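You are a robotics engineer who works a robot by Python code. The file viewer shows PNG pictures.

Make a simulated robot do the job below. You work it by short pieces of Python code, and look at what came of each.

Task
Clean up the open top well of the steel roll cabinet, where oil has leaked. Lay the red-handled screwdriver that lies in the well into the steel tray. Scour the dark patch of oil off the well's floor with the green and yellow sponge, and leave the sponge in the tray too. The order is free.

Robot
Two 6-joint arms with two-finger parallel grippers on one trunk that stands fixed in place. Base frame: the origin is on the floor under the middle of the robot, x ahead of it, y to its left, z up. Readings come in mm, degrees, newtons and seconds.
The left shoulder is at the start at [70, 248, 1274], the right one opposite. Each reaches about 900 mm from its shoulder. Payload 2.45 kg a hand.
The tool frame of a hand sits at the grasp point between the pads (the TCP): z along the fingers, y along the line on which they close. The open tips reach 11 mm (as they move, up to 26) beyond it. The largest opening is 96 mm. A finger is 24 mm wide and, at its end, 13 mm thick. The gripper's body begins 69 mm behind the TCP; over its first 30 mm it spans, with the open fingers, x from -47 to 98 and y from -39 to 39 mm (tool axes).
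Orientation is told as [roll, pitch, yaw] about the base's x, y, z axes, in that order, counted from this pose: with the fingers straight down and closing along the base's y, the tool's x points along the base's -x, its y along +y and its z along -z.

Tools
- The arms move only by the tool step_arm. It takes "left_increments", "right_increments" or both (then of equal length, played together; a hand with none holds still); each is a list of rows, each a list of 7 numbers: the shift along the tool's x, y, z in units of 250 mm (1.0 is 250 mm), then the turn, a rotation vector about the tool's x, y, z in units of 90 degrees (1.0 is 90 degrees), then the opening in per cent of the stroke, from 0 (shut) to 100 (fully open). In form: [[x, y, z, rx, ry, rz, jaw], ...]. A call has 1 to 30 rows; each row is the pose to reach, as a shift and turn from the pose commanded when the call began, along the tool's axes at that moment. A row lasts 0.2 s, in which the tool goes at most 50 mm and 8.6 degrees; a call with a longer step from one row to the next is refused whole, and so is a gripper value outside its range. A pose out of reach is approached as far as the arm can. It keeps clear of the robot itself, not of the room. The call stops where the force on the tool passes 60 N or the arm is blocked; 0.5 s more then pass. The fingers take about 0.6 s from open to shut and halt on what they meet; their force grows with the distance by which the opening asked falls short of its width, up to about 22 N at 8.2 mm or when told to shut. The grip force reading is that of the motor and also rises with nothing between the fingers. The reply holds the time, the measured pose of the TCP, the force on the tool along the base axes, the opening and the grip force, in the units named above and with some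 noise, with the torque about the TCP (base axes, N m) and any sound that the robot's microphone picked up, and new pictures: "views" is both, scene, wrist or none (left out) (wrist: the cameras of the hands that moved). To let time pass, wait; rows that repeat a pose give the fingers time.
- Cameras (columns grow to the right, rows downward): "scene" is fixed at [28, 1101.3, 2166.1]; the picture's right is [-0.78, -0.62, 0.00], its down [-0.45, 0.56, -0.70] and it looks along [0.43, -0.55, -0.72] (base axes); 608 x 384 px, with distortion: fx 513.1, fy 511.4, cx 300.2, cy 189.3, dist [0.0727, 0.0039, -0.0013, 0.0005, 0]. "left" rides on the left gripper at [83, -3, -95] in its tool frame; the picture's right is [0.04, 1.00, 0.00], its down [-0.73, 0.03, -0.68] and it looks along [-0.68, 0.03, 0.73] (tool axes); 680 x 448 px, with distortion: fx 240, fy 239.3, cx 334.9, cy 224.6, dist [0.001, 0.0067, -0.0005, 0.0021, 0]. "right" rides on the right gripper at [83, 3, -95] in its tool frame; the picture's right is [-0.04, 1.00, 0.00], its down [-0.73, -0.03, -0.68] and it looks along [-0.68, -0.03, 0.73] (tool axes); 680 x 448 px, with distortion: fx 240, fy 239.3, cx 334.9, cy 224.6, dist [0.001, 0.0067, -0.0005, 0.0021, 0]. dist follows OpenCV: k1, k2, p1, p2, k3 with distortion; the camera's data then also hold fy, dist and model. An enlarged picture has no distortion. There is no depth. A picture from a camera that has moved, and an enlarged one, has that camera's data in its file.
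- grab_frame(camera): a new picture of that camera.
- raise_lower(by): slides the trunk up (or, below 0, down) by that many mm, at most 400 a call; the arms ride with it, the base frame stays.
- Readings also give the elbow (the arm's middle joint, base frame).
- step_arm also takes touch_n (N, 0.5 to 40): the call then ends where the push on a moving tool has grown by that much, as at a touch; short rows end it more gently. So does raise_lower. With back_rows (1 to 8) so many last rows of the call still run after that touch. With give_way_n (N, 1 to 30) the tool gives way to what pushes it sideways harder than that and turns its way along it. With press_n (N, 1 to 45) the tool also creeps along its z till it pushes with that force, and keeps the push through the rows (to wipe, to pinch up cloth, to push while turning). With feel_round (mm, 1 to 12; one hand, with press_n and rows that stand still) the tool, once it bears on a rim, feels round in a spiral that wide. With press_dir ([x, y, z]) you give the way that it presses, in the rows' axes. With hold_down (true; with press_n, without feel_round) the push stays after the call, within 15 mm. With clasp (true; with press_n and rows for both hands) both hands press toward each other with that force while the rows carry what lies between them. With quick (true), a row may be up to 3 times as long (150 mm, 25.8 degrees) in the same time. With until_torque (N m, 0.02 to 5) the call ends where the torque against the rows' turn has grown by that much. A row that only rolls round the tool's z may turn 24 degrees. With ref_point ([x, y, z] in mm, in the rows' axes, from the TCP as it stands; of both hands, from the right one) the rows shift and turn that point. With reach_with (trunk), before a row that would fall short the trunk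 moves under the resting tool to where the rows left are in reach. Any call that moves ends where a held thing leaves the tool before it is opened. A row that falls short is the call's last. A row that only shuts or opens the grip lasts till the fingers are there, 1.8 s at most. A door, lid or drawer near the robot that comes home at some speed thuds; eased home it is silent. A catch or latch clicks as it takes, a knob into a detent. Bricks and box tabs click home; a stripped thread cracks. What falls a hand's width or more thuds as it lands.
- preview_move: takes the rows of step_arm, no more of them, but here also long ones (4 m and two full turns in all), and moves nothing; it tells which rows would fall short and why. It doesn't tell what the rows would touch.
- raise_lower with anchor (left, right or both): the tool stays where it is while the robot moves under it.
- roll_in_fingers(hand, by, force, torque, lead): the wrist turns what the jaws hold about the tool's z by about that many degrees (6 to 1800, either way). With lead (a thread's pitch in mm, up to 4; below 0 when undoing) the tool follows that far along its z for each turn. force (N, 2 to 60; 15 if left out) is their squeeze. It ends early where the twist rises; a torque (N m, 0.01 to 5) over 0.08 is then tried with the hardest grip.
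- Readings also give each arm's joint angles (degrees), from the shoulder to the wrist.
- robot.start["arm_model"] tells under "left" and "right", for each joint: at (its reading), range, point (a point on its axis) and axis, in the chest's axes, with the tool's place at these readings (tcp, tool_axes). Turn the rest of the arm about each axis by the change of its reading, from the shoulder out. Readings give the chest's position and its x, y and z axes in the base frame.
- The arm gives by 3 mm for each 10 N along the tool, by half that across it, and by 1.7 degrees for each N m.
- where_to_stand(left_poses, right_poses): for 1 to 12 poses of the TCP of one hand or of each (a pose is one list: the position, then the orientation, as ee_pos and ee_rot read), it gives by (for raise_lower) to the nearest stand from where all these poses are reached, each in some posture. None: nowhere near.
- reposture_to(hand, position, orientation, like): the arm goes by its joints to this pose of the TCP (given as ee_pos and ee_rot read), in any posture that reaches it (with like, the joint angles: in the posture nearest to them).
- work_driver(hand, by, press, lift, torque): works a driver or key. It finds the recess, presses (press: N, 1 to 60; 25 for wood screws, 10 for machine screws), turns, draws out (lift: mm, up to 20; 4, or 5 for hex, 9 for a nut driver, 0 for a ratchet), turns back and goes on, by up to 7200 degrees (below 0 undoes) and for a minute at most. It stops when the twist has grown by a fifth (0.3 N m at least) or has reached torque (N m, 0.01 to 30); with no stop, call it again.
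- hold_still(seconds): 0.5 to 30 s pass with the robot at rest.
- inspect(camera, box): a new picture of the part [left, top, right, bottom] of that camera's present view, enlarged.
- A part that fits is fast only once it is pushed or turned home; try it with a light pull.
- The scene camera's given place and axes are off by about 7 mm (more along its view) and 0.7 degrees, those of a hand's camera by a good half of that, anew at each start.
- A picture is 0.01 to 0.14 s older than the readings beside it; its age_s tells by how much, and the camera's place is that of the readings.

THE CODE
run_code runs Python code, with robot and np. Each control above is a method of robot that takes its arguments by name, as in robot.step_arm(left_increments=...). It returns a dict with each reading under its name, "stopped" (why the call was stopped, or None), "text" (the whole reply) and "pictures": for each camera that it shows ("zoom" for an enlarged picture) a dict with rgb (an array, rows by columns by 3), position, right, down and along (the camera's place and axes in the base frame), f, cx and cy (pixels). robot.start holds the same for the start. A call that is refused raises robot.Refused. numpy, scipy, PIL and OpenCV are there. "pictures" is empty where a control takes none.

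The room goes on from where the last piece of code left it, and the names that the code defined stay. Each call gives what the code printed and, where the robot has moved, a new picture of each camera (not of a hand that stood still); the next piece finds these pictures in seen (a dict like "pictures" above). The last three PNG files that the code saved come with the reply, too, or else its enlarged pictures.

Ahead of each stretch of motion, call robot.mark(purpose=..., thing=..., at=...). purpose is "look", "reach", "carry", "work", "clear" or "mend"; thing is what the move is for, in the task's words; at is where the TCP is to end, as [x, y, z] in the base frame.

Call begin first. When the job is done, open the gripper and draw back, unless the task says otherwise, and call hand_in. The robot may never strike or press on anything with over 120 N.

Request:
begin()

```text
The code runs in /workdir/runs/start0.
time_s: 0.0
left_ee_pos: [562.5, 249.1, 1265.6]
left_ee_rot: [0.0, 0.0, 0.1]
left_force: [-0.4, 0.1, -0.4]
left_ft_torque: [-0.02, 0.0, -0.01]
left_width: 96.2
left_grip_force: 0.0
left_joint angles: [152.8, 0.0, 0.0, 91.0, 0.0, -61.6, 0.0]
left_elbow: [268.6, 247.4, 1593.0]
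right_ee_pos: [563.7, -248.4, 1323.9]
right_ee_rot: [0.0, 0.0, -0.1]
right_force: [0.0, -0.2, -0.2]
right_ft_torque: [0.03, 0.0, 0.01]
right_width: 95.8
right_grip_force: 0.2
right_joint angles: [155.6, 0.0, 0.0, 84.5, 0.0, -70.9, 0.0]
right_elbow: [254.2, -247.5, 1604.5]
trunk travel left (down, up): [-759.0, 81.0]
chest position: [4.8, -0.1, 1273.6]
chest axes: [[1.0, 0.0, -0.0037], [0.0, 1.0, 0.0], [0.0037, 0.0, 1.0]]
at 0 s; pictures: scene, right, left
```

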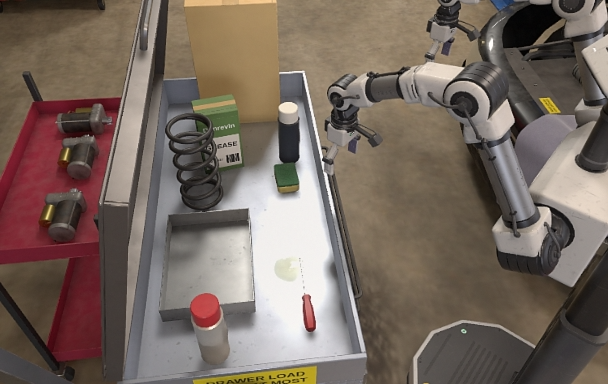

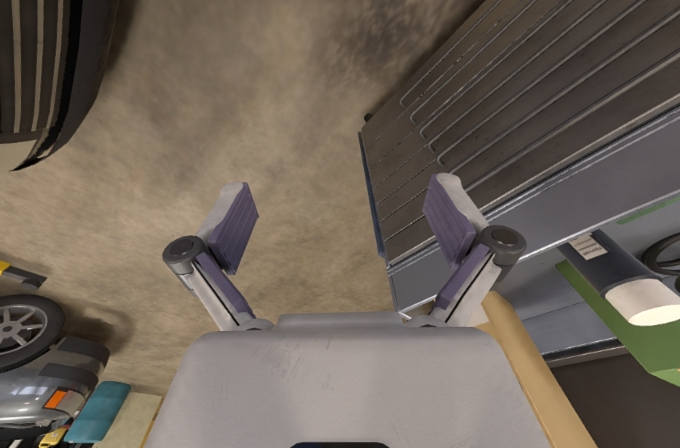

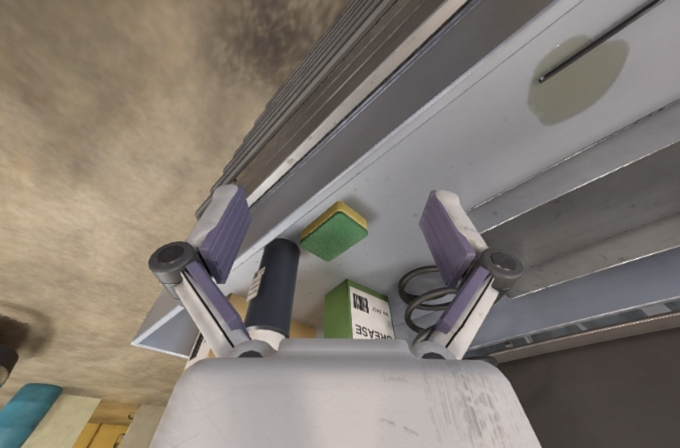

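```python
import cv2, PIL.Image as I
st=robot.start
print(st.keys())
for k,v in st['pictures'].items():
    print(k,{a:b for a,b in v.items() if a!='rgb'})
print(st['arm_model'])
r=robot.inspect(camera='scene',box=[130,180,380,384])
z1=r['pictures']['zoom']; print({a:b for a,b in z1.items() if a!='rgb'}, z1['rgb'].shape)
I.fromarray(z1['rgb']).save('z1.png')
r=robot.inspect(camera='scene',box=[150,70,380,230])
z2=r['pictures']['zoom']; print({a:b for a,b in z2.items() if a!='rgb'}, z2['rgb'].shape)
I.fromarray(z2['rgb']).save('z2.png')
```

```text
dict_keys(['stopped', 'text', 'time_s', 'left_ee_pos', 'left_ee_rot', 'left_force', 'left_ft_torque', 'left_width', 'left_grip_force', 'left_joint angles', 'left_elbow', 'right_ee_pos', 'right_ee_rot', 'right_force', 'right_ft_torque', 'right_width', 'right_grip_force', 'right_joint angles', 'right_elbow', 'trunk travel left (down, up)', 'chest position', 'chest axes', 'pictures', 'arm_model'])
scene {'position': array([  28. , 1101.3, 2166.1]), 'right': array([-0.7824, -0.6228,  0.    ]), 'down': array([-0.4467,  0.5611, -0.6968]), 'along': array([ 0.434 , -0.5452, -0.7172]), 'f': 513.1, 'cx': 300.2, 'cy': 189.3, 'fy': 511.4, 'dist': array([ 0.0727,  0.0039, -0.0013,  0.0005,  0.    ]), 'model': 'radial', 'age_s': 0.019}
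right {'position': array([ 480.9, -244.1, 1419.6]), 'right': array([3.960e-02, 9.992e-01, 9.000e-04]), 'down': array([ 0.7334, -0.0296,  0.6791]), 'along': array([ 0.6787, -0.0262, -0.7339]), 'f': 240.0, 'cx': 334.9, 'cy': 224.6, 'fy': 239.3, 'dist': array([ 0.001 ,  0.0067, -0.0005,  0.0021,  0.    ]), 'model': 'radial', 'age_s': 0.032}
left {'position': array([ 481.4,  244.9, 1360.1]), 'right': array([-4.120e-02,  9.992e-01,  4.000e-04]), 'down': array([0.7346, 0.03  , 0.6779]), 'along': array([ 0.6772,  0.0282, -0.7352]), 'f': 240.0, 'cx': 334.9, 'cy': 224.6, 'fy': 239.3, 'dist': array([ 0.001 ,  0.0067, -0.0005,  0.0021,  0.    ]), 'model': 'radial', 'age_s': 0.042}
{'left': {'at': [152.76, 0.0, 0.0, 91.02, 0.0, -61.59, 0.0], 'range': [[-66.0, 170.0], [-23.0, 147.0], [0.0, 0.0], [2.0, 144.0], [-164.0, 164.0], [-115.0, 115.0], [-172.0, 172.0]], 'point': [[65.2, 175.9, 0.5], [65.2, 248.2, 0.5], [116.4, 248.2, 100.9], [263.6, 248.2, 321.2], [366.0, 248.2, 301.7], [552.8, 248.2, 202.2], [553.2, 248.2, 147.2]], 'axis': [[0.0, -1.0, 0.0], [-0.8908, 0.0, 0.4544], [0.0, 0.0, 0.0], [0.0, 1.0, -0.0001], [-0.8826, 0.0, 0.4702], [0.0, -1.0, 0.0], [-0.0064, 0.0, 1.0]], 'slides': [False, False, False, False, False, False, False], 'tcp': [554.1, 248.2, -4.4], 'tool_axes': [[-1.0, 0.0, -0.0064], [0.0, 1.0, 0.0], [0.0064, 0.0, -1.0]]}, 'right': {'at': [155.55, 0.0, 0.0, 84.46, 0.0, -70.93, 0.0], 'range': [[-66.0, 170.0], [-23.0, 147.0], [0.0, 0.0], [2.0, 144.0], [-164.0, 164.0], [-115.0, 115.0], [-172.0, 172.0]], 'point': [[65.2, -175.9, 0.5], [65.2, -248.3, 0.5], [111.5, -248.3, 103.3], [247.7, -248.3, 330.4], [352.0, -248.3, 327.9], [552.5, -248.3, 260.0], [552.8, -248.3, 205.0]], 'axis': [[0.0, -1.0, 0.0], [0.9119, 0.0, -0.4105], [0.0, 0.0, 0.0], [0.0, 1.0, 0.0001], [0.9472, 0.0,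 -0.3206], [0.0, -1.0, 0.0], [0.0065, 0.0, -1.0]], 'slides': [False, False, False, False, False, False, False], 'tcp': [553.8, -248.3, 53.4], 'tool_axes': [[-1.0, 0.0, -0.0065], [0.0, 1.0, 0.0], [0.0065, 0.0, -1.0]]}}
{'position': array([  28. , 1101.3, 2166.1]), 'right': array([-0.7824, -0.6228,  0.    ]), 'down': array([-0.4467,  0.5611, -0.6968]), 'along': array([ 0.434 , -0.5452, -0.7172]), 'f': 971.5, 'cx': 388.4, 'cy': 17.5, 'age_s': 0.019} (384, 608, 3)
{'position': array([  28. , 1101.3, 2166.1]), 'right': array([-0.7824, -0.6228,  0.    ]), 'down': array([-0.4467,  0.5611, -0.6968]), 'along': array([ 0.434 , -0.5452, -0.7172]), 'f': 1232.7, 'cx': 387.6, 'cy': 285.9, 'age_s': 0.019} (384, 608, 3)
at 0 s; pictures: z1.png, z2.png
```

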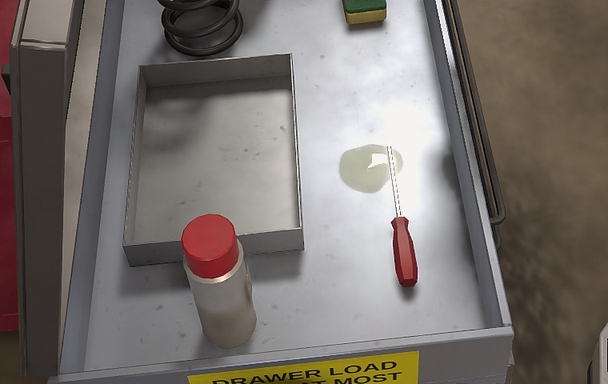

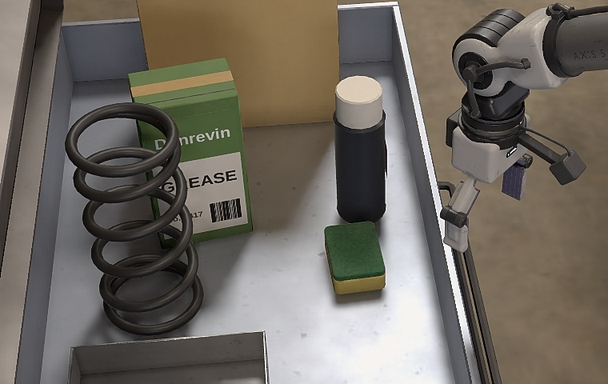

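```python
def ray(p,u,v):
    f=p['f']; fy=p.get('fy',f)
    if 'dist' in p:
        K=np.array([[f,0,p['cx']],[0,fy,p['cy']],[0,0,1.]])
        x,y=cv2.undistortPoints(np.array([[[u,v]]],float),K,np.array(p['dist'],float))[0,0]
    else:
        x,y=(u-p['cx'])/f,(v-p['cy'])/fy
    d=x*np.array(p['right'])+y*np.array(p['down'])+np.array(p['along'])
    return np.array(p['position'],float),d/np.linalg.norm(d)
def onz(p,u,v,z):
    o,d=ray(p,u,v); return o+d*(z-o[2])/d[2]
def tri(*obs):
    A=np.zeros((3,3));b=np.zeros(3);rs=[]
    for p,u,v in obs:
        o,d=ray(p,u,v);M=np.eye(3)-np.outer(d,d);A+=M;b+=M@o;rs.append((o,M))
    X=np.linalg.solve(A,b)
    return X,[float(np.linalg.norm(M@(X-o))) for o,M in rs]
def proj(p,X):
    X=np.array(X,float)-p['position']
    x,y,z=X@p['right'],X@p['down'],X@p['along']
    x/=z;y/=z
    f=p['f']; fy=p.get('fy',f)
    if 'dist' in p:
        k1,k2,p1,p2,k3=p['dist'];r2=x*x+y*y;k=1+k1*r2+k2*r2**2+k3*r2**3
        x,y=x*k+2*p1*x*y+p2*(r2+2*x*x),y*k+p1*(r2+2*y*y)+2*p2*x*y
    return np.array([p['cx']+f*x,p['cy']+fy*y])
def zoom(cam,box,name,scale=1):
    z=robot.inspect(camera=cam,box=box)['pictures']['zoom']
    im=I.fromarray(z['rgb'])
    if scale!=1: im=im.resize((int(im.width*scale),int(im.height*scale)),I.LANCZOS)
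    im.save(name); return z
np.set_printoptions(precision=1,suppress=True)
sS=zoom('scene',[250,150,326,198],'a.png')
lS=zoom('left',[280,190,394,265],'b.png')
lO=zoom('left',[490,0,680,135],'c.png')
```

```text
at 0 s; pictures: a.png, b.png, c.png
```

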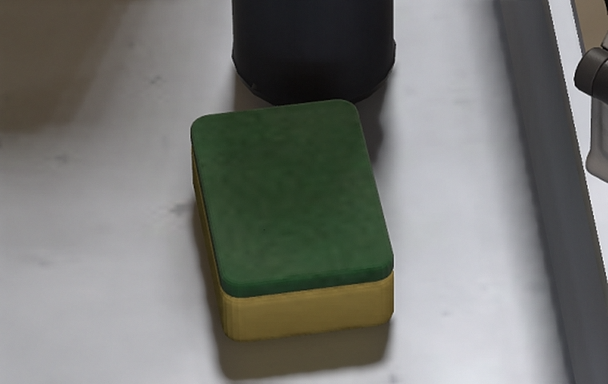

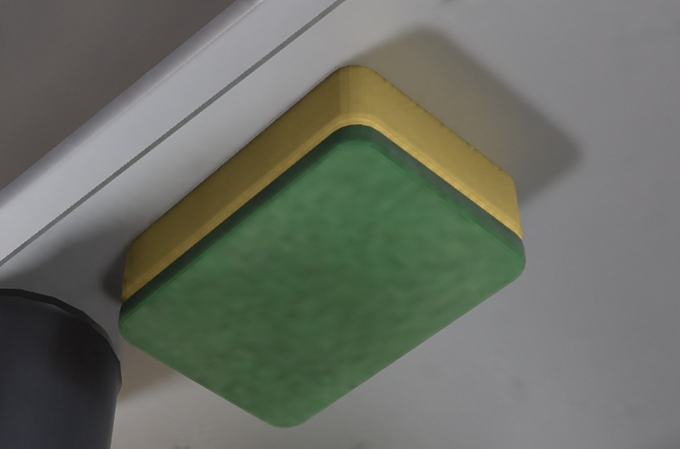

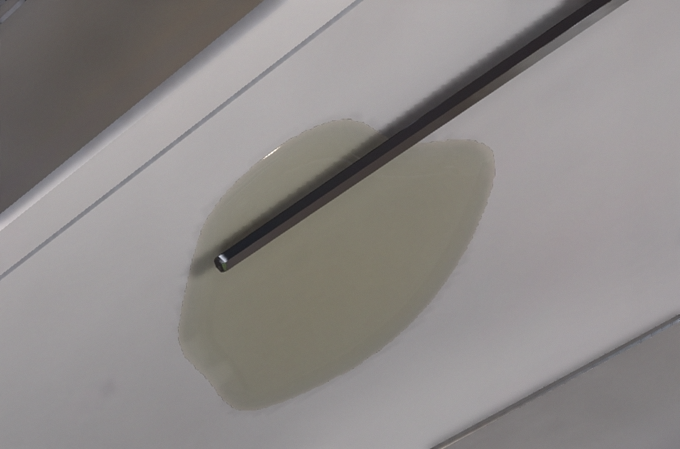

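```python
cs=[]
for a,b in [((397,268),(354,130)),((219,289),(531,263)),((189,118),(287,435)),((354,96),(113,322))]:
    X,e=tri((sS,*a),(lS,*b));print(X,e);cs.append(X)
cs=np.array(cs);print(cs.mean(0),[np.linalg.norm(cs[i]-cs[(i+1)%4]) for i in range(4)])
print('bottom',tri((sS,392,319),(lS,353,66)),tri((sS,228,337),(lS,513,178)))
print('tip',tri((z1,389,147),(lO,221,263)))
sD=zoom('scene',[250,245,350,340],'a.png')
sT=zoom('scene',[145,195,275,330],'b.png')
sA=zoom('scene',[100,0,400,384],'c.png',2)
```

```text
[ 701.   261.3 1088. ] [3.954038807366778, 3.9540388073668247]
[ 745.3  310.9 1088.1] [3.6402222702992884, 3.6402222702993123]
[ 812.3  248.8 1092.9] [5.399605127314233, 5.3996051273144205]
[ 770.4  199.4 1090.5] [3.7099446112725336, 3.7099446112726975]
[ 757.2  255.1 1089.8] [np.float64(66.48440701621873), np.float64(91.52151058423908), np.float64(64.89122419271672), np.float64(93.00455357953183)]
bottom (array([ 703.6,  261.4, 1058.8]), [3.8614589746572254, 3.861458974657366]) (array([ 743.6,  308.1, 1058.7]), [1.7686764395253236, 1.7686764395254457])
tip (array([ 534.4,  463.5, 1068.7]), [0.18098412933646252, 0.18098412933634228])
at 0 s; pictures: a.png, b.png, c.png
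```

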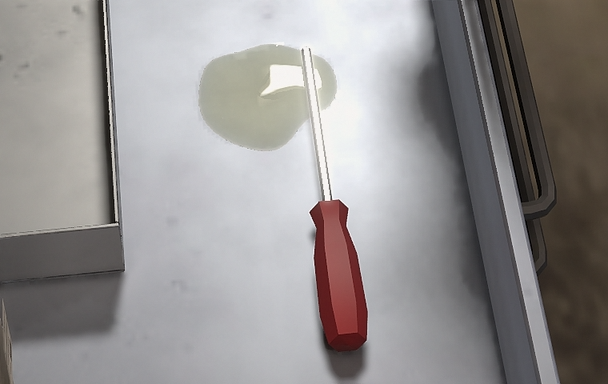

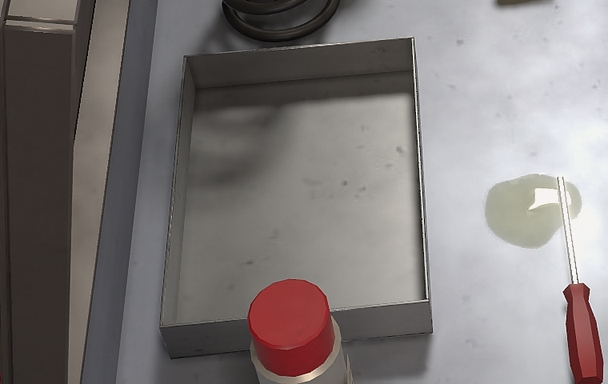

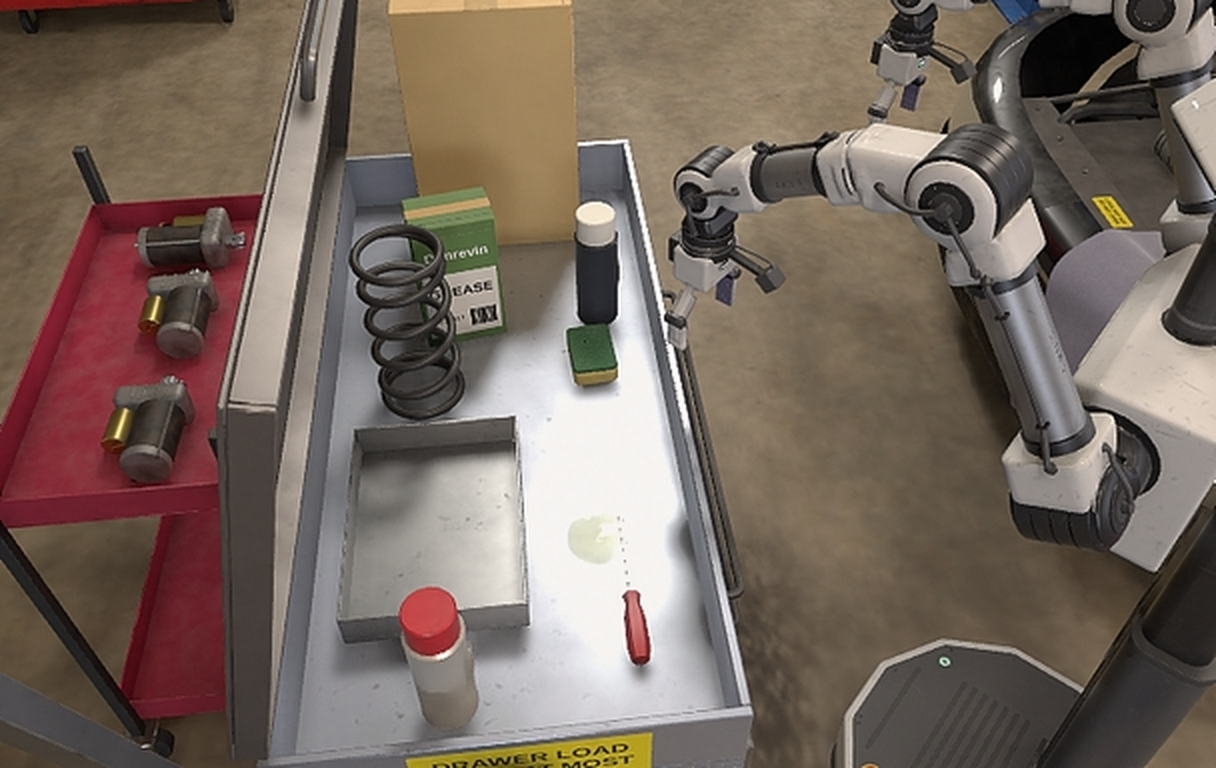

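```python
F=1059
print('oil',[onz(sD,*p,F) for p in [(199,95),(270,44),(338,88),(265,150)]])
print('oilL',[onz(lO,*p,F) for p in [(180,330),(245,408),(400,335),(494,160),(350,120),(225,190)]])
print('tip',onz(sD,306,48,F+5),'neck',onz(sD,328,202,F+11),'end',onz(sD,346,343,F+14))
print('tray bottom',onz(sT,433,333,F),onz(sT,171,358,F))
for h in (40,50,60):
    print(h,'tray top',[onz(sT,*p,F+h) for p in [(429,300),(160,327),(185,56),(414,38)]])
print('tray inner floor',onz(sT,411,71,F+2),onz(sT,195,89,F+2))
print('red bottle base',onz(sA,451/2,702/2,F), 'cap',[onz(sA,430/2,611/2,F+h) for h in (150,180,200)])
print('black base',onz(sA,597/2,309/2,F), 'cap',[onz(sA,595/2,213/2,F+h) for h in (150,180,200)])
print('spring base',onz(sA,421/2,386/2,F), 'top',[onz(sA,398/2,255/2,F+h) for h in (200,250,280)])
print('floor corners',onz(sA,612/2,189/2,F),onz(sA,356/2,207/2,F))
for h in (60,80,100):
    print(h,'well top',[onz(sA,p[0]/2,p[1]/2,F+h) for p in [(626,141),(751,711),(268,762),(347,157)]])
lA=zoom('left',[340,0,680,300],'a.png',1.5)
lB=zoom('left',[120,100,460,400],'b.png',1.5)
```

```text
oil [array([ 571.3,  528.4, 1059. ]), array([ 561.2,  468.3, 1059. ]), array([ 504.6,  468.2, 1059. ]), array([ 511.4,  534.4, 1059. ])]
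oilL [array([ 556.7,  469. , 1059. ]), array([ 581.9,  508.8, 1059. ]), array([ 555.1,  547.2, 1059. ]), array([ 505.3,  537.8, 1059. ]), array([ 497.6,  486.3, 1059. ]), array([ 516.2,  459.6, 1059. ])]
tip [ 538.3  459.  1064. ] neck [ 452.6  545.2 1070. ] end [ 384.9  614.8 1073. ]
tray bottom [ 522.7  653.8 1059. ] [ 679.9  809.5 1059. ]
40 tray top [array([ 528.4,  648.6, 1099. ]), array([ 685.5,  806.6, 1099. ]), array([ 897. ,  593.3, 1099. ]), array([ 739. ,  437.4, 1099. ])]
50 tray top [array([ 523.8,  652.9, 1109. ]), array([ 679.3,  809.4, 1109. ]), array([ 888.8,  598. , 1109. ]), array([ 732.3,  443.6, 1109. ])]
60 tray top [array([ 519.1,  657.1, 1119. ]), array([ 673.2,  812.1, 1119. ]), array([ 880.7,  602.8, 1119. ]), array([ 725.6,  449.9, 1119. ])]
tray inner floor [ 736.7  448.3 1061. ] [ 887.3  598.  1061. ]
red bottle base [ 526.5  784.5 1059. ] cap [array([ 549.7,  768. , 1209. ]), array([ 533.3,  778.4, 1239. ]), array([ 522.4,  785.4, 1259. ])]
black base [ 821.3  162.2 1059. ] cap [array([ 854.9,  122.4, 1209. ]), array([ 829. ,  153.1, 1239. ]), array([ 811.7,  173.5, 1259. ])]
spring base [ 917.4  456.1 1059. ] top [array([ 964. ,  417.2, 1259. ]), array([ 912.4,  454.9, 1309. ]), array([ 881.4,  477.5, 1339. ])]
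floor corners [1006.1 -105.8 1059. ] [1328.3  220.1 1059. ]
60 well top [array([1025.8, -171.4, 1119. ]), array([ 239.7,  608.1, 1119. ]), array([ 600.7,  967.2, 1119. ]), array([1383.1,  178.4, 1119. ])]
80 well top [array([1006.7, -147. , 1139. ]), array([ 235.7,  617.5, 1139. ]), array([ 589.8,  969.8, 1139. ]), array([1357.2,  196.1, 1139. ])]
100 well top [array([ 987.7, -122.7, 1159. ]), array([ 231.6,  626.9, 1159. ]), array([ 578.9,  972.4, 1159. ]), array([1331.3,  213.7, 1159. ])]
at 0 s; pictures: a.png, b.png
```

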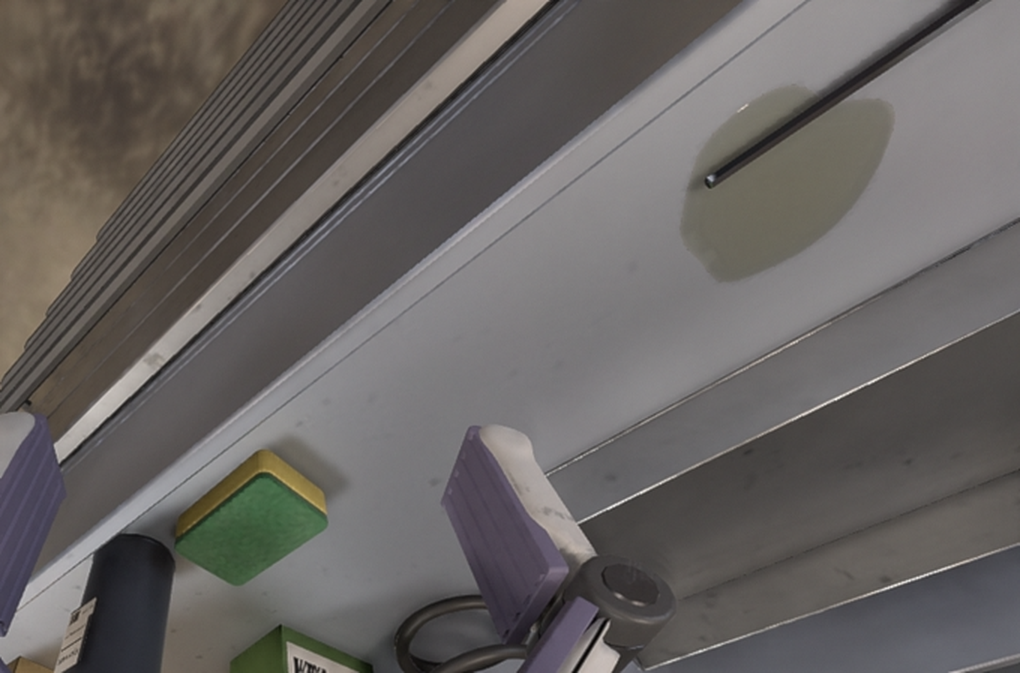

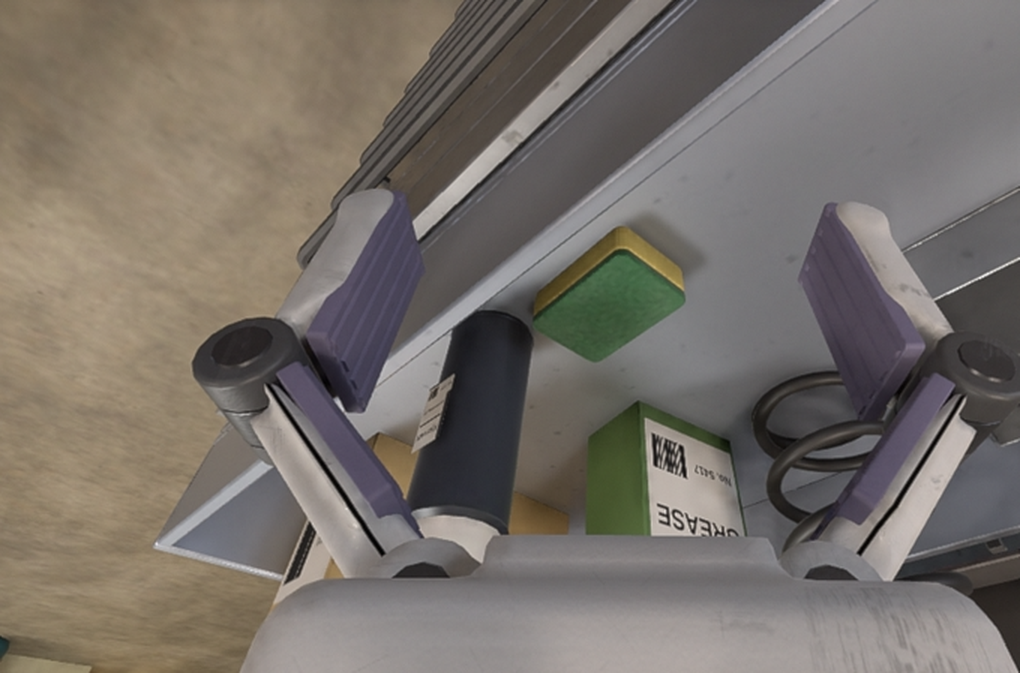

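```python
from scipy.spatial.transform import Rotation as Ro, Slerp
from scipy.optimize import least_squares
R0=np.diag([-1.,1,-1])
def Rof(rpy): return Ro.from_euler('xyz',rpy,degrees=True).as_matrix()@R0
def rpyof(R): return Ro.from_matrix(R@R0).as_euler('xyz',degrees=True)
U=np.array([1,-1,0])/2**.5; V=np.array([1,1,0])/2**.5; Z=np.array([0,0,1.])
def W(u,v,z): return u*U+v*V+z*Z
def uv(X): X=np.array(X); return np.array([X@U,X@V,X@Z]).T
am=st['arm_model']['left']
def fk(q,chest=None):
    cp=np.array(st['chest position'] if chest is None else chest); CA=np.array(st['chest axes']).T
    R=np.eye(3);t=np.zeros(3);pts=[]
    for i in range(7):
        a=np.array(am['axis'][i]);p=np.array(am['point'][i]);pts.append(R@p+t)
        if not a.any(): continue
        Ri=Ro.from_rotvec(a/np.linalg.norm(a)*np.radians(q[i]-am['at'][i])).as_matrix()
        t=R@(p-Ri@p)+t;R=R@Ri
    return cp+CA@(R@np.array(am['tcp'])+t),CA@R@np.array(am['tool_axes']).T,[cp+CA@p for p in pts]
def ik(P,R,q0):
    idx=[0,1,3,4,5,6];rg=np.array(am['range'])[idx]
    def f(x):
        q=np.zeros(7);q[idx]=x;p,r,_=fk(q)
        return np.r_[p-P,200*Ro.from_matrix(r@R.T).as_rotvec()]
    s=least_squares(f,np.clip(np.array(q0)[idx],rg[:,0]+.1,rg[:,1]-.1),bounds=(rg[:,0],rg[:,1]))
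    q=np.zeros(7);q[idx]=s.x;return q,np.linalg.norm(s.fun)
q0=st['left_joint angles'];print(fk(q0)[0])
for name,P,rpy in [('sd above',W(-118,705,1180),[0,0,-45]),('sd',W(-118,705,1088),[0,0,-45]),
  ('tray sd',W(0,880,1090),[0,0,-45]),('tray sd up',W(0,880,1170),[0,0,-45]),('tray sd far',W(0,975,1090),[25,0,-45]),
  ('sp',W(355,716,1088),[0,0,-42]),('sp10',W(355,716,1088),[0,-10,-42]),('sp10up',W(345,716,1140),[0,-10,-42]),
  ('oil',W(25,736,1088),[0,-10,-45]),('traysp',W(60,900,1090),[0,-10,45]),('traysp2',W(0,895,1090),[0,-10,-45])]:
    q,e=ik(P,Rof(rpy),q0);pts=fk(q)[2]
    print(name,P,q,round(e,1),'elbow',uv(pts[3]),'wrist',uv(pts[5]))
    print('   ',robot.where_to_stand(left_poses=[list(map(float,P))+rpy])['text'])
```

```text
[ 559.   248.1 1267.6]
sd above [ 415.1  581.9 1180. ] [170.   62.6   0.   95.7 -63.4 -80.8 -39.9] 16.4 elbow [-319.2  503.8 1438.5] wrist [-101.4  721.5 1384.3]
    by: None
sd [ 415.1  581.9 1088. ] [170.   76.4   0.  101.7 -78.6 -78.3 -33.3] 4.1 elbow [-351.8  515.7 1355.6] wrist [-113.5  708.6 1294. ]
    by: None
tray sd [ 622.3  622.3 1090. ] [114.3  36.1   0.   39.8 -14.9 -70.8 -73.6] 0.0 elbow [ -77.9  586.3 1370.5] wrist [   0.1  880.  1296.6]
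    by: None
tray sd up [ 622.3  622.3 1170. ] [119.4  35.1   0.   34.4 -16.6 -80.7 -73.8] 0.0 elbow [ -78.7  578.  1397.6] wrist [   0.1  880.  1376.6]
    by: None
tray sd far [ 689.4  689.4 1090. ] [109.4  35.8   0.   34.6 -20.1 -47.7 -71.2] 0.0 elbow [ -70.6  590.9 1346.1] wrist [   0.1  887.6 1277.2]
    by: None
sp [ 757.3  255.3 1088. ] [100.6   0.6   0.   19.5  -0.1 -81.1 -42.6] 0.0 elbow [ 136.5  492.9 1312.4] wrist [ 355.   716.  1294.6]
    by: None
sp10 [ 757.3  255.3 1088. ] [111.2   2.9   0.   43.4   6.9 -60.8 -47.7] 0.0 elbow [ 116.2  493.6 1380.7] wrist [ 319.2  714.1 1291.5]
    by: None
sp10up [ 750.2  262.3 1140. ] [116.6   3.5   0.   45.3   6.1 -64.3 -47.6] 0.0 elbow [ 104.6  488.4 1414.1] wrist [ 309.2  714.1 1343.5]
    by: None
oil [ 538.1  502.8 1088. ] [143.   45.    0.   91.9 -36.3 -44.8 -49.8] 0.0 elbow [-183.1  543.4 1467.7] wrist [ -10.8  736.  1291.5]
    by: 0.0
traysp [ 678.8  594.  1090. ] [113.1  30.5   0.   40.7 -16.3 -60.6  22.5] 0.0 elbow [ -41.5  579.  1372.3] wrist [  60.   864.1 1293.5]
    by: None
traysp2 [ 632.9  632.9 1090. ] [111.1  38.9   0.   33.2  -3.3 -72.2 -81.1] 0.0 elbow [ -91.9  592.6 1350.4] wrist [ -35.8  895.  1293.5]
    by: None
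at 0 s; pictures: scene
```

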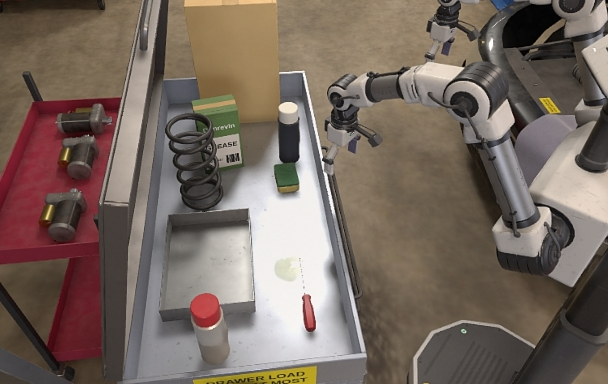

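```python
cur=dict(P=np.array(st['left_ee_pos']),R=Rof(st['left_ee_rot']),jaw=100.)
def torows(poses,P0=None,Rb=None):
    P0=cur['P'] if P0 is None else P0;Rb=cur['R'] if Rb is None else Rb
    return [[float(x) for x in np.r_[Rb.T@(P-P0)/250,np.degrees(Ro.from_matrix(Rb.T@R).as_rotvec())/90,j]] for P,R,j in poses]
def prev(poses):
    return robot.preview_move(left_increments=torows(poses))['text']
Ra=Rof([0,0,-45])
print(prev([(W(-118,705,1180),Ra,55),(W(-118,705,1088),Ra,55)]))
print(prev([(W(0,880,1170),Ra,55),(W(0,880,1090),Ra,55)]))
print(prev([(W(355,716,1150),Ra,55),(W(355,716,1088),Ra,55)]))
Rb=Rof([0,-10,-42])
print(prev([(W(355,716,1150),Rb,55),(W(355,716,1088),Rb,55)]))
for dz in (0,40,70):
  for name,P,rpy in [('sd above',W(-118,705,1170),[0,0,-45]),('sd',W(-118,705,1088),[0,0,-45]),('sd-5',W(-110,705,1088),[-5,0,-45]),('sp',W(355,716,1088),[0,0,-42]),('oil',W(-15,715,1088),[0,0,-45]),('tray',W(0,900,1090),[0,0,-45])]:
    q,e=ik(P-dz*Z,Rof(rpy),q0);print(dz,name,q,round(e,1))
```

```text
left hand would fall short: row 1, 2 (row 1: joint 1 at its end (1 is at the shoulder); short by 56.0 mm and 7.0 degrees; the last pose is in reach with the trunk moved by 50.0 mm; with reach_with the robot looks for a place from which the rows are in reach)
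every row is in reach
left hand would fall short: row 1 (row 1: the arm is stretched; short by 3.0 mm and 0.0 degrees; another posture of the arm reaches the last pose; with reach_with the robot looks for a place from which the rows are in reach)
every row is in reach
0 sd above [170.   64.    0.   96.6 -64.9 -80.3 -39. ] 15.2
0 sd [170.   76.4   0.  101.7 -78.6 -78.3 -33.3] 4.1
0 sd-5 [163.8  70.5   0.   98.3 -68.8 -74.2 -38. ] 0.0
0 sp [100.6   0.6   0.   19.5  -0.1 -81.1 -42.6] 0.0
0 oil [146.7  46.9   0.   97.3 -50.8 -51.9 -38.3] 0.0
0 tray [103.7  34.9   0.   20.7  -7.9 -80.7 -77.9] 0.0
40 sd above [170.   69.8   0.   99.5 -71.4 -78.9 -35.9] 9.9
40 sd [167.9  80.9   0.  102.6 -83.8 -76.2 -32.2] 0.0
40 sd-5 [157.5  70.5   0.   98.3 -69.6 -68.  -38.1] 0.0
40 sp [ 97.3   0.6   0.   19.6  -0.1 -77.7 -42.6] 0.0
40 oil [141.3  46.9   0.   97.3 -51.7 -46.5 -37.7] 0.0
40 tray [ 99.8  35.    0.   21.   -5.8 -77.1 -78.3] 0.0
70 sd above [170.   74.4   0.  101.2 -76.5 -78.4 -34. ] 5.7
70 sd [160.5  78.4   0.  102.1 -82.9 -68.6 -32.2] 0.0
70 sd-5 [151.6  69.3   0.   97.8 -69.  -62.2 -38.8] 0.0
70 sp [ 93.    0.6   0.   15.7  -0.  -77.3 -42.6] 0.0
70 oil [136.8  46.5   0.   96.8 -51.7 -42.4 -37.7] 0.0
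70 tray [ 95.2  34.7   0.   18.1  -3.  -76.2 -78.9] 0.0
at 0 s; pictures: scene
```

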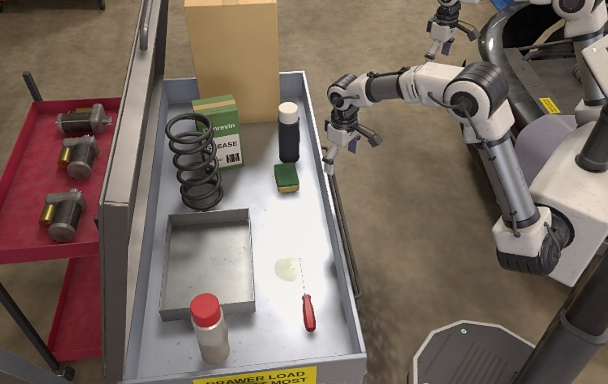

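```python
for rpy in [[0,8,-45],[0,12,-45],[-4,8,-45],[-4,12,-45],[0,15,-45]]:
    for P in [W(-110,705,1180),W(-118,705,1088)]:
        q,e=ik(P,Rof(rpy),q0);print(rpy,uv(P),q,round(e,1))
    print(prev([(W(-100,705,1180),Rof(rpy),55),(W(-118,705,1088),Rof(rpy),55)]))
for v,rpy in [(880,[0,12,-45]),(880,[5,12,-45]),(980,[25,12,-45]),(990,[30,12,-45])]:
    R=Ro.from_rotvec(U*np.radians(rpy[0])).as_matrix()@Rof([0,rpy[1],-45])
    for z in (1170,1090):
        q,e=ik(W(0,v,z),R,q0);print(v,rpy,z,q,round(e,1))
    print(prev([(W(0,v,1170),R,55),(W(0,v,1090),R,55)]))
for P,rpy in [(W(40,950,1090),[0,-15,45]),(W(40,960,1090),[0,-20,45]),(W(0,895,1090),[0,-10,-45]),(W(40,900,1090),[0,-10,0])]:
    q,e=ik(P,Rof(rpy),q0);print(uv(P),rpy,q,round(e,1));print(prev([(P+80*Z,Rof(rpy),55),(P,Rof(rpy),55)]))
```

```text
[0, 8, -45] [-110.  705. 1180.] [169.   59.8   0.   99.3 -66.5 -80.9 -35.7] 0.0
[0, 8, -45] [-118.  705. 1088.] [162.   67.3   0.  102.3 -76.1 -74.4 -31.3] 0.0
every row is in reach
[0, 12, -45] [-110.  705. 1180.] [165.9  56.4   0.   99.  -66.  -80.7 -35.3] 0.0
[0, 12, -45] [-118.  705. 1088.] [157.9  62.8   0.  102.  -74.6 -73.1 -30.4] 0.0
every row is in reach
[-4, 8, -45] [-110.  705. 1180.] [166.1  58.1   0.   95.9 -61.5 -81.8 -39.1] 0.0
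[-4, 8, -45] [-118.  705. 1088.] [158.7  64.6   0.   98.9 -69.6 -73.9 -35.3] 0.0
every row is in reach
[-4, 12, -45] [-110.  705. 1180.] [163.3  55.    0.   95.6 -61.2 -81.9 -38.5] 0.0
[-4, 12, -45] [-118.  705. 1088.] [155.2  60.7   0.   98.6 -68.6 -73.3 -34.4] 0.0
every row is in reach
[0, 15, -45] [-110.  705. 1180.] [163.7  54.1   0.   98.8 -65.7 -80.8 -34.9] 0.0
[0, 15, -45] [-118.  705. 1088.] [155.2  59.7   0.  101.8 -73.7 -72.6 -29.8] 0.0
every row is in reach
880 [0, 12, -45] 1170 [113.2  30.9   0.   25.9 -23.2 -88.  -71.9] 0.0
880 [0, 12, -45] 1090 [109.2  31.7   0.   32.9 -22.  -77.8 -69.5] 0.0
every row is in reach
880 [5, 12, -45] 1170 [120.9  31.6   0.   40.4 -29.3 -77.1 -65.6] 0.0
880 [5, 12, -45] 1090 [115.2  32.3   0.   44.6 -28.3 -68.  -63.5] 0.0
every row is in reach
980 [25, 12, -45] 1170 [103.   30.8   0.   10.4 -25.6 -69.8 -69.4] 3.8
980 [25, 12, -45] 1090 [ 95.4  31.    0.   10.4 -22.6 -64.1 -67.4] 0.6
left hand would fall short: row 1 (row 1: the arm is stretched; short by 9.0 mm and 1.0 degrees; another posture of the arm reaches the last pose; with reach_with the robot looks for a place from which the rows are in reach)
990 [30, 12, -45] 1170 [105.6  30.8   0.   16.6 -29.9 -62.6 -65.3] 0.0
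990 [30, 12, -45] 1090 [101.7  31.3   0.   23.7 -30.8 -52.9 -60.2] 0.0
every row is in reach
[  40.  950. 1090.] [0, -15, 45] [ 97.   31.2   0.   10.4  -7.5 -70.8  15. ] 1.5
left hand would fall short: row 1, 2 (row 1: the arm is stretched; short by 11.0 mm and 1.0 degrees; another posture of the arm reaches the last pose; with reach_with the robot looks for a place from which the rows are in reach)
[  40.  960. 1090.] [0, -20, 45] [103.8  31.6   0.   24.2 -13.6 -58.6  18. ] 0.0
every row is in reach
[  -0.  895. 1090.] [0, -10, -45] [111.1  38.9   0.   33.2  -3.3 -72.2 -81.1] 0.0
every row is in reach
[  40.  900. 1090.] [0, -10, 0] [114.4  34.9   0.   41.4  -9.4 -60.9 -29.4] 0.0
every row is in reach
at 0 s; pictures: scene
```

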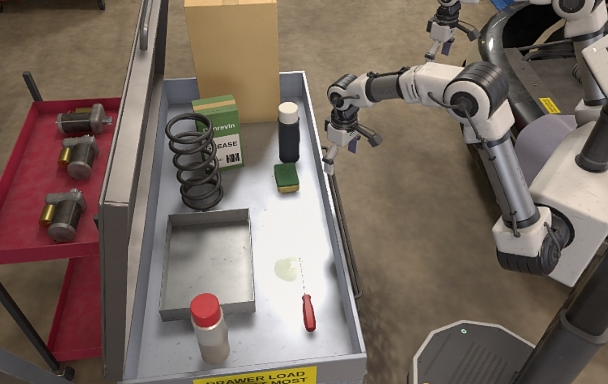

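```python
from scipy.interpolate import PchipInterpolator
def path(wps,vmax=42,wmax=7.5,nmin=3):
    pts=[(cur['P'],cur['R'],cur['jaw'])]+list(wps)
    Ps=np.array([p[0] for p in pts]);Rs=Ro.from_matrix([p[1] for p in pts]);Js=[p[2] for p in pts]
    d=[max(np.linalg.norm(Ps[i+1]-Ps[i])/vmax,np.degrees((Rs[i].inv()*Rs[i+1]).magnitude())/wmax,1e-3) for i in range(len(pts)-1)]
    s=np.r_[0,np.cumsum(d)];S=s[-1]
    fp=PchipInterpolator(s,uv(Ps));fr=Slerp(s,Rs)
    n=max(nmin,int(np.ceil(S)))
    while True:
        w=np.minimum(1,np.minimum(np.arange(n)+.7,np.arange(n)[::-1]+.5)/2.6);t=np.clip(np.cumsum(w)/w.sum()*S,0,S)
        out=[(W(*fp(x)),fr(x).as_matrix(),float(np.interp(x,s,Js))) for x in t]
        al=[pts[0]]+out
        if all(np.linalg.norm(al[i+1][0]-al[i][0])<=vmax*1.08 and np.degrees(Ro.from_matrix(al[i][1].T@al[i+1][1]).magnitude())<=wmax*1.08 for i in range(n)): return out
        n+=1
def show(r):
    print('stopped',r['stopped'],'t',r['time_s'],'uvz',uv(r['left_ee_pos']),'rot',r['left_ee_rot'],'F',r['left_force'],'T',r['left_ft_torque'],'w',r['left_width'],'g',r['left_grip_force'],'q',r['left_joint angles'],'chest',r['chest position'])
def run(poses,**kw):
    global last
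    r=robot.step_arm(left_increments=torows(poses),**kw);last=r
    if r['stopped'] or 'press_n' in kw: cur.update(P=np.array(r['left_ee_pos']),R=Rof(r['left_ee_rot']),jaw=poses[-1][2]);print(r['text'])
    else: cur.update(P=poses[-1][0].copy(),R=poses[-1][1].copy(),jaw=poses[-1][2])
    show(r);return r
def mark(p,t,P): robot.mark(purpose=p,thing=t,at=[float(x) for x in P])
Rsd=Rof([0,10,-45])
Ph=W(-102,705,1180)
ps=path([(Ph,Rsd,55)]);print(len(ps),prev(ps))
if 'every row' in prev(ps):
    mark('reach','red-handled screwdriver',W(-118,705,1088))
    r=run(ps)
    h1=robot.grab_frame(camera='left')['pictures']['left']
    h1z=zoom('left',[230,120,450,330],'a.png',1.5)
```

```text
11 every row is in reach
stopped None t 3.5 uvz [-101.4  704.1 1180. ] rot [-0.1, 10.1, -44.9] F [0.1, 0.3, 0.3] T [-0.04, 0.0, -0.01] w 53.7 g 0.1 q [166.9, 56.4, 0.0, 100.0, -64.8, -79.6, -34.6] chest [4.7, 2.5, 1274.0]
at 3 s; pictures: scene, left, a.png
```

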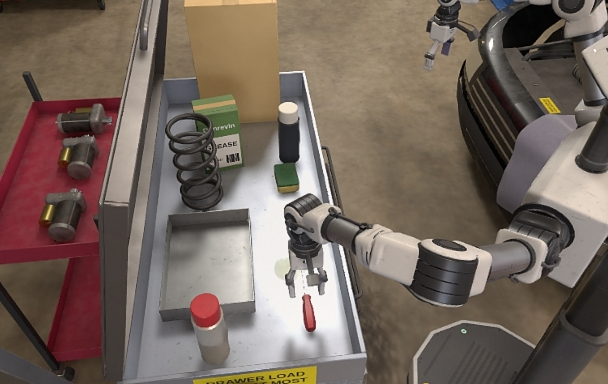

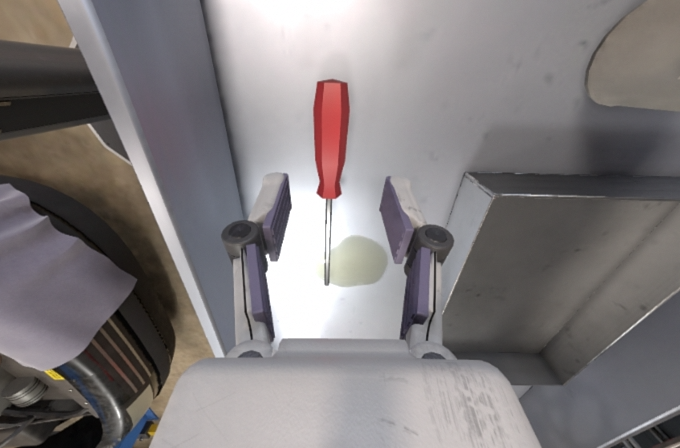

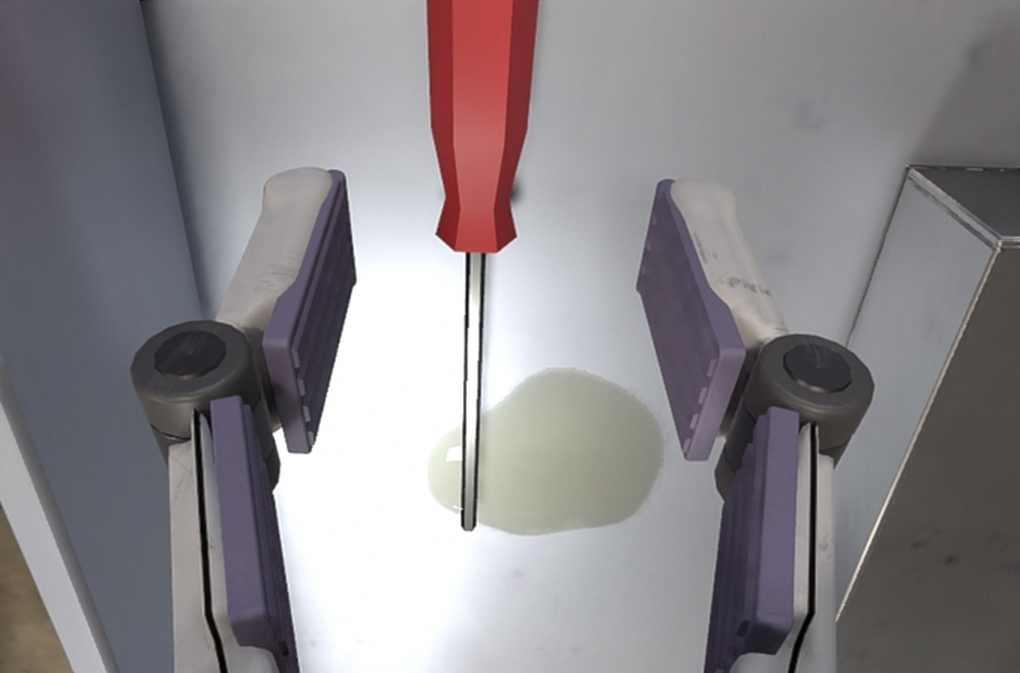

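```python
def T(*o): X,e=tri(*o); return uv(X),np.array(e)
print('tip LL',T((h1z,469/1.5,527/1.5),(lO,221,263)))
print('tip LS',T((h1z,469/1.5,527/1.5),(sD,306,48)))
print('tip 3',T((h1z,469/1.5,527/1.5),(sD,306,48),(lO,221,263)))
print('end',T((h1,332,81),(sD,346,343)))
print('neck',T((h1,329,194),(sD,328,205)))
print('tray top corner',T((h1z,998/1.5,243/1.5),(sT,429,300)))
print('tray bottom corner',T((h1z,908/1.5,166/1.5),(sT,433,333)))
print('tray far top',T((h1,562,384),(sT,185,56)))
print('tray far bottom',T((h1,541,353),(sT,195,89)))
for f in (1055,1059,1063):
    print(f,'handle',uv(onz(h1,332,81,f+13)),uv(onz(h1,329,194,f+11)),'sides',uv(onz(h1,314,112,f+13)),uv(onz(h1,350,112,f+13)),'tray',uv(onz(h1z,908/1.5,166/1.5,f)))
    a=uv([onz(h1z,x/1.5,y/1.5,f) for x,y in [(428,475),(450,432),(500,402),(530,377),(570,367),(620,383),(655,415),(664,455),(648,497),(615,524),(535,535),(490,527),(445,508)]])
    b=uv([onz(lO,x,y,f) for x,y in [(180,330),(200,378),(245,408),(320,385),(400,335),(460,250),(494,160),(480,142),(400,140),(350,120),(280,143),(225,190),(190,265)]])
    print('  oil',a.min(0),a.max(0),b.min(0),b.max(0))
# fingertip in tool frame
Rm=Rof(last['left_ee_rot']);Pm=np.array(last['left_ee_pos'])
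for px,y in [((345,174),-26.8),((659,183),26.8),((356,280),-26.8),((638,287),26.8),((290,335),-26.8),((718,347),26.8)]:
    o,d=ray(h1z,px[0]/1.5,px[1]/1.5);o=Rm.T@(o-Pm);d=Rm.T@d;print(o+d*(y-o[1])/d[1])
```

```text
tip LL (array([  55. ,  700.4, 1079.9]), array([2.1, 2.1]))
tip LS (array([  26. ,  705.4, 1106.9]), array([3.6, 3.6]))
tip 3 (array([  52.8,  703.2, 1076.1]), array([5.5, 5.4, 2.2]))
end (array([-157.8,  703.4, 1063.4]), array([2.7, 2.7]))
neck (array([ -40. ,  701.7, 1025.7]), array([0.5, 0.5]))
tray top corner (array([ -88.5,  832.7, 1111.3]), array([3.7, 3.7]))
tray bottom corner (array([ -89.1,  833.1, 1059.3]), array([3.4, 3.4]))
tray far top (array([ 203. , 1047.8, 1117.2]), array([4.1, 4.1]))
tray far bottom (array([ 196.6, 1045.5, 1076. ]), array([4.3, 4.3]))
1055 handle [-158.4  700.8 1068. ] [ -59.5  701.3 1066. ] sides [-135.5  686.6 1068. ] [-136.7  716.7 1068. ] tray [ -84.3  837.9 1055. ]
  oil [  -2.5  684.8 1055. ] [  87.2  779.8 1055. ] [ -25.5  690.3 1055. ] [  60.6  783.9 1055. ]
1059 handle [-158.5  700.8 1072. ] [ -61.4  701.3 1070. ] sides [-136.1  686.8 1072. ] [-137.2  716.4 1072. ] tray [ -85.7  835.5 1059. ]
  oil [  -5.3  685.  1059. ] [  82.9  778.5 1059. ] [ -23.  688. 1059.] [  62.   780.4 1059. ]
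1063 handle [-158.6  700.8 1076. ] [ -63.3  701.3 1074. ] sides [-136.6  687.1 1076. ] [-137.8  716.1 1076. ] tray [ -87.1  833.2 1063. ]
  oil [  -8.1  685.3 1063. ] [  78.5  777.1 1063. ] [ -20.4  685.6 1063. ] [  63.4  776.9 1063. ]
[  7.7 -26.8  26.9]
[16.6 26.8 12.9]
[-16.8 -26.8  26.7]
[-4.5 26.8 12. ]
[ 12.4 -26.8 -21.1]
[ 19.5  26.8 -28.7]
at 3 s; pictures: none, as the robot has not moved
```

```python
h1f=zoom('left',[255,160,425,275],'a.png',1.5)
s1g=zoom('scene',[265,255,350,310],'b.png',1.5)
h1t=zoom('left',[440,150,560,230],'c.png',1.5)
pose1=(Pm.copy(),Rm.copy());pose0=(np.array(st['left_ee_pos']),Rof(st['left_ee_rot']))
for p,(P,R) in [(h1,pose1),(h1f,pose1),(lO,pose0),(lS,pose0),(st['pictures']['left'],pose0)]:
    print(R.T@(p['position']-P),np.round(R.T@p['along'],4).tolist(),np.round(R.T@p['right'],4).tolist())
```

```text
[ 82.3  -2.7 -95.2] [-0.6802, 0.0281, 0.7324] [0.0403, 0.9992, -0.001]
[ 82.3  -2.7 -95.2] [-0.6802, 0.0281, 0.7324] [0.0403, 0.9992, -0.001]
[ 81.1  -4.1 -94.5] [-0.6772, 0.027, 0.7352] [0.0395, 0.9993, -0.0004]
[ 81.1  -4.1 -94.5] [-0.6772, 0.027, 0.7352] [0.0395, 0.9993, -0.0004]
[ 81.1  -4.1 -94.5] [-0.6772, 0.027, 0.7352] [0.0395, 0.9993, -0.0004]
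at 3 s; pictures: a.png, b.png, c.png
```

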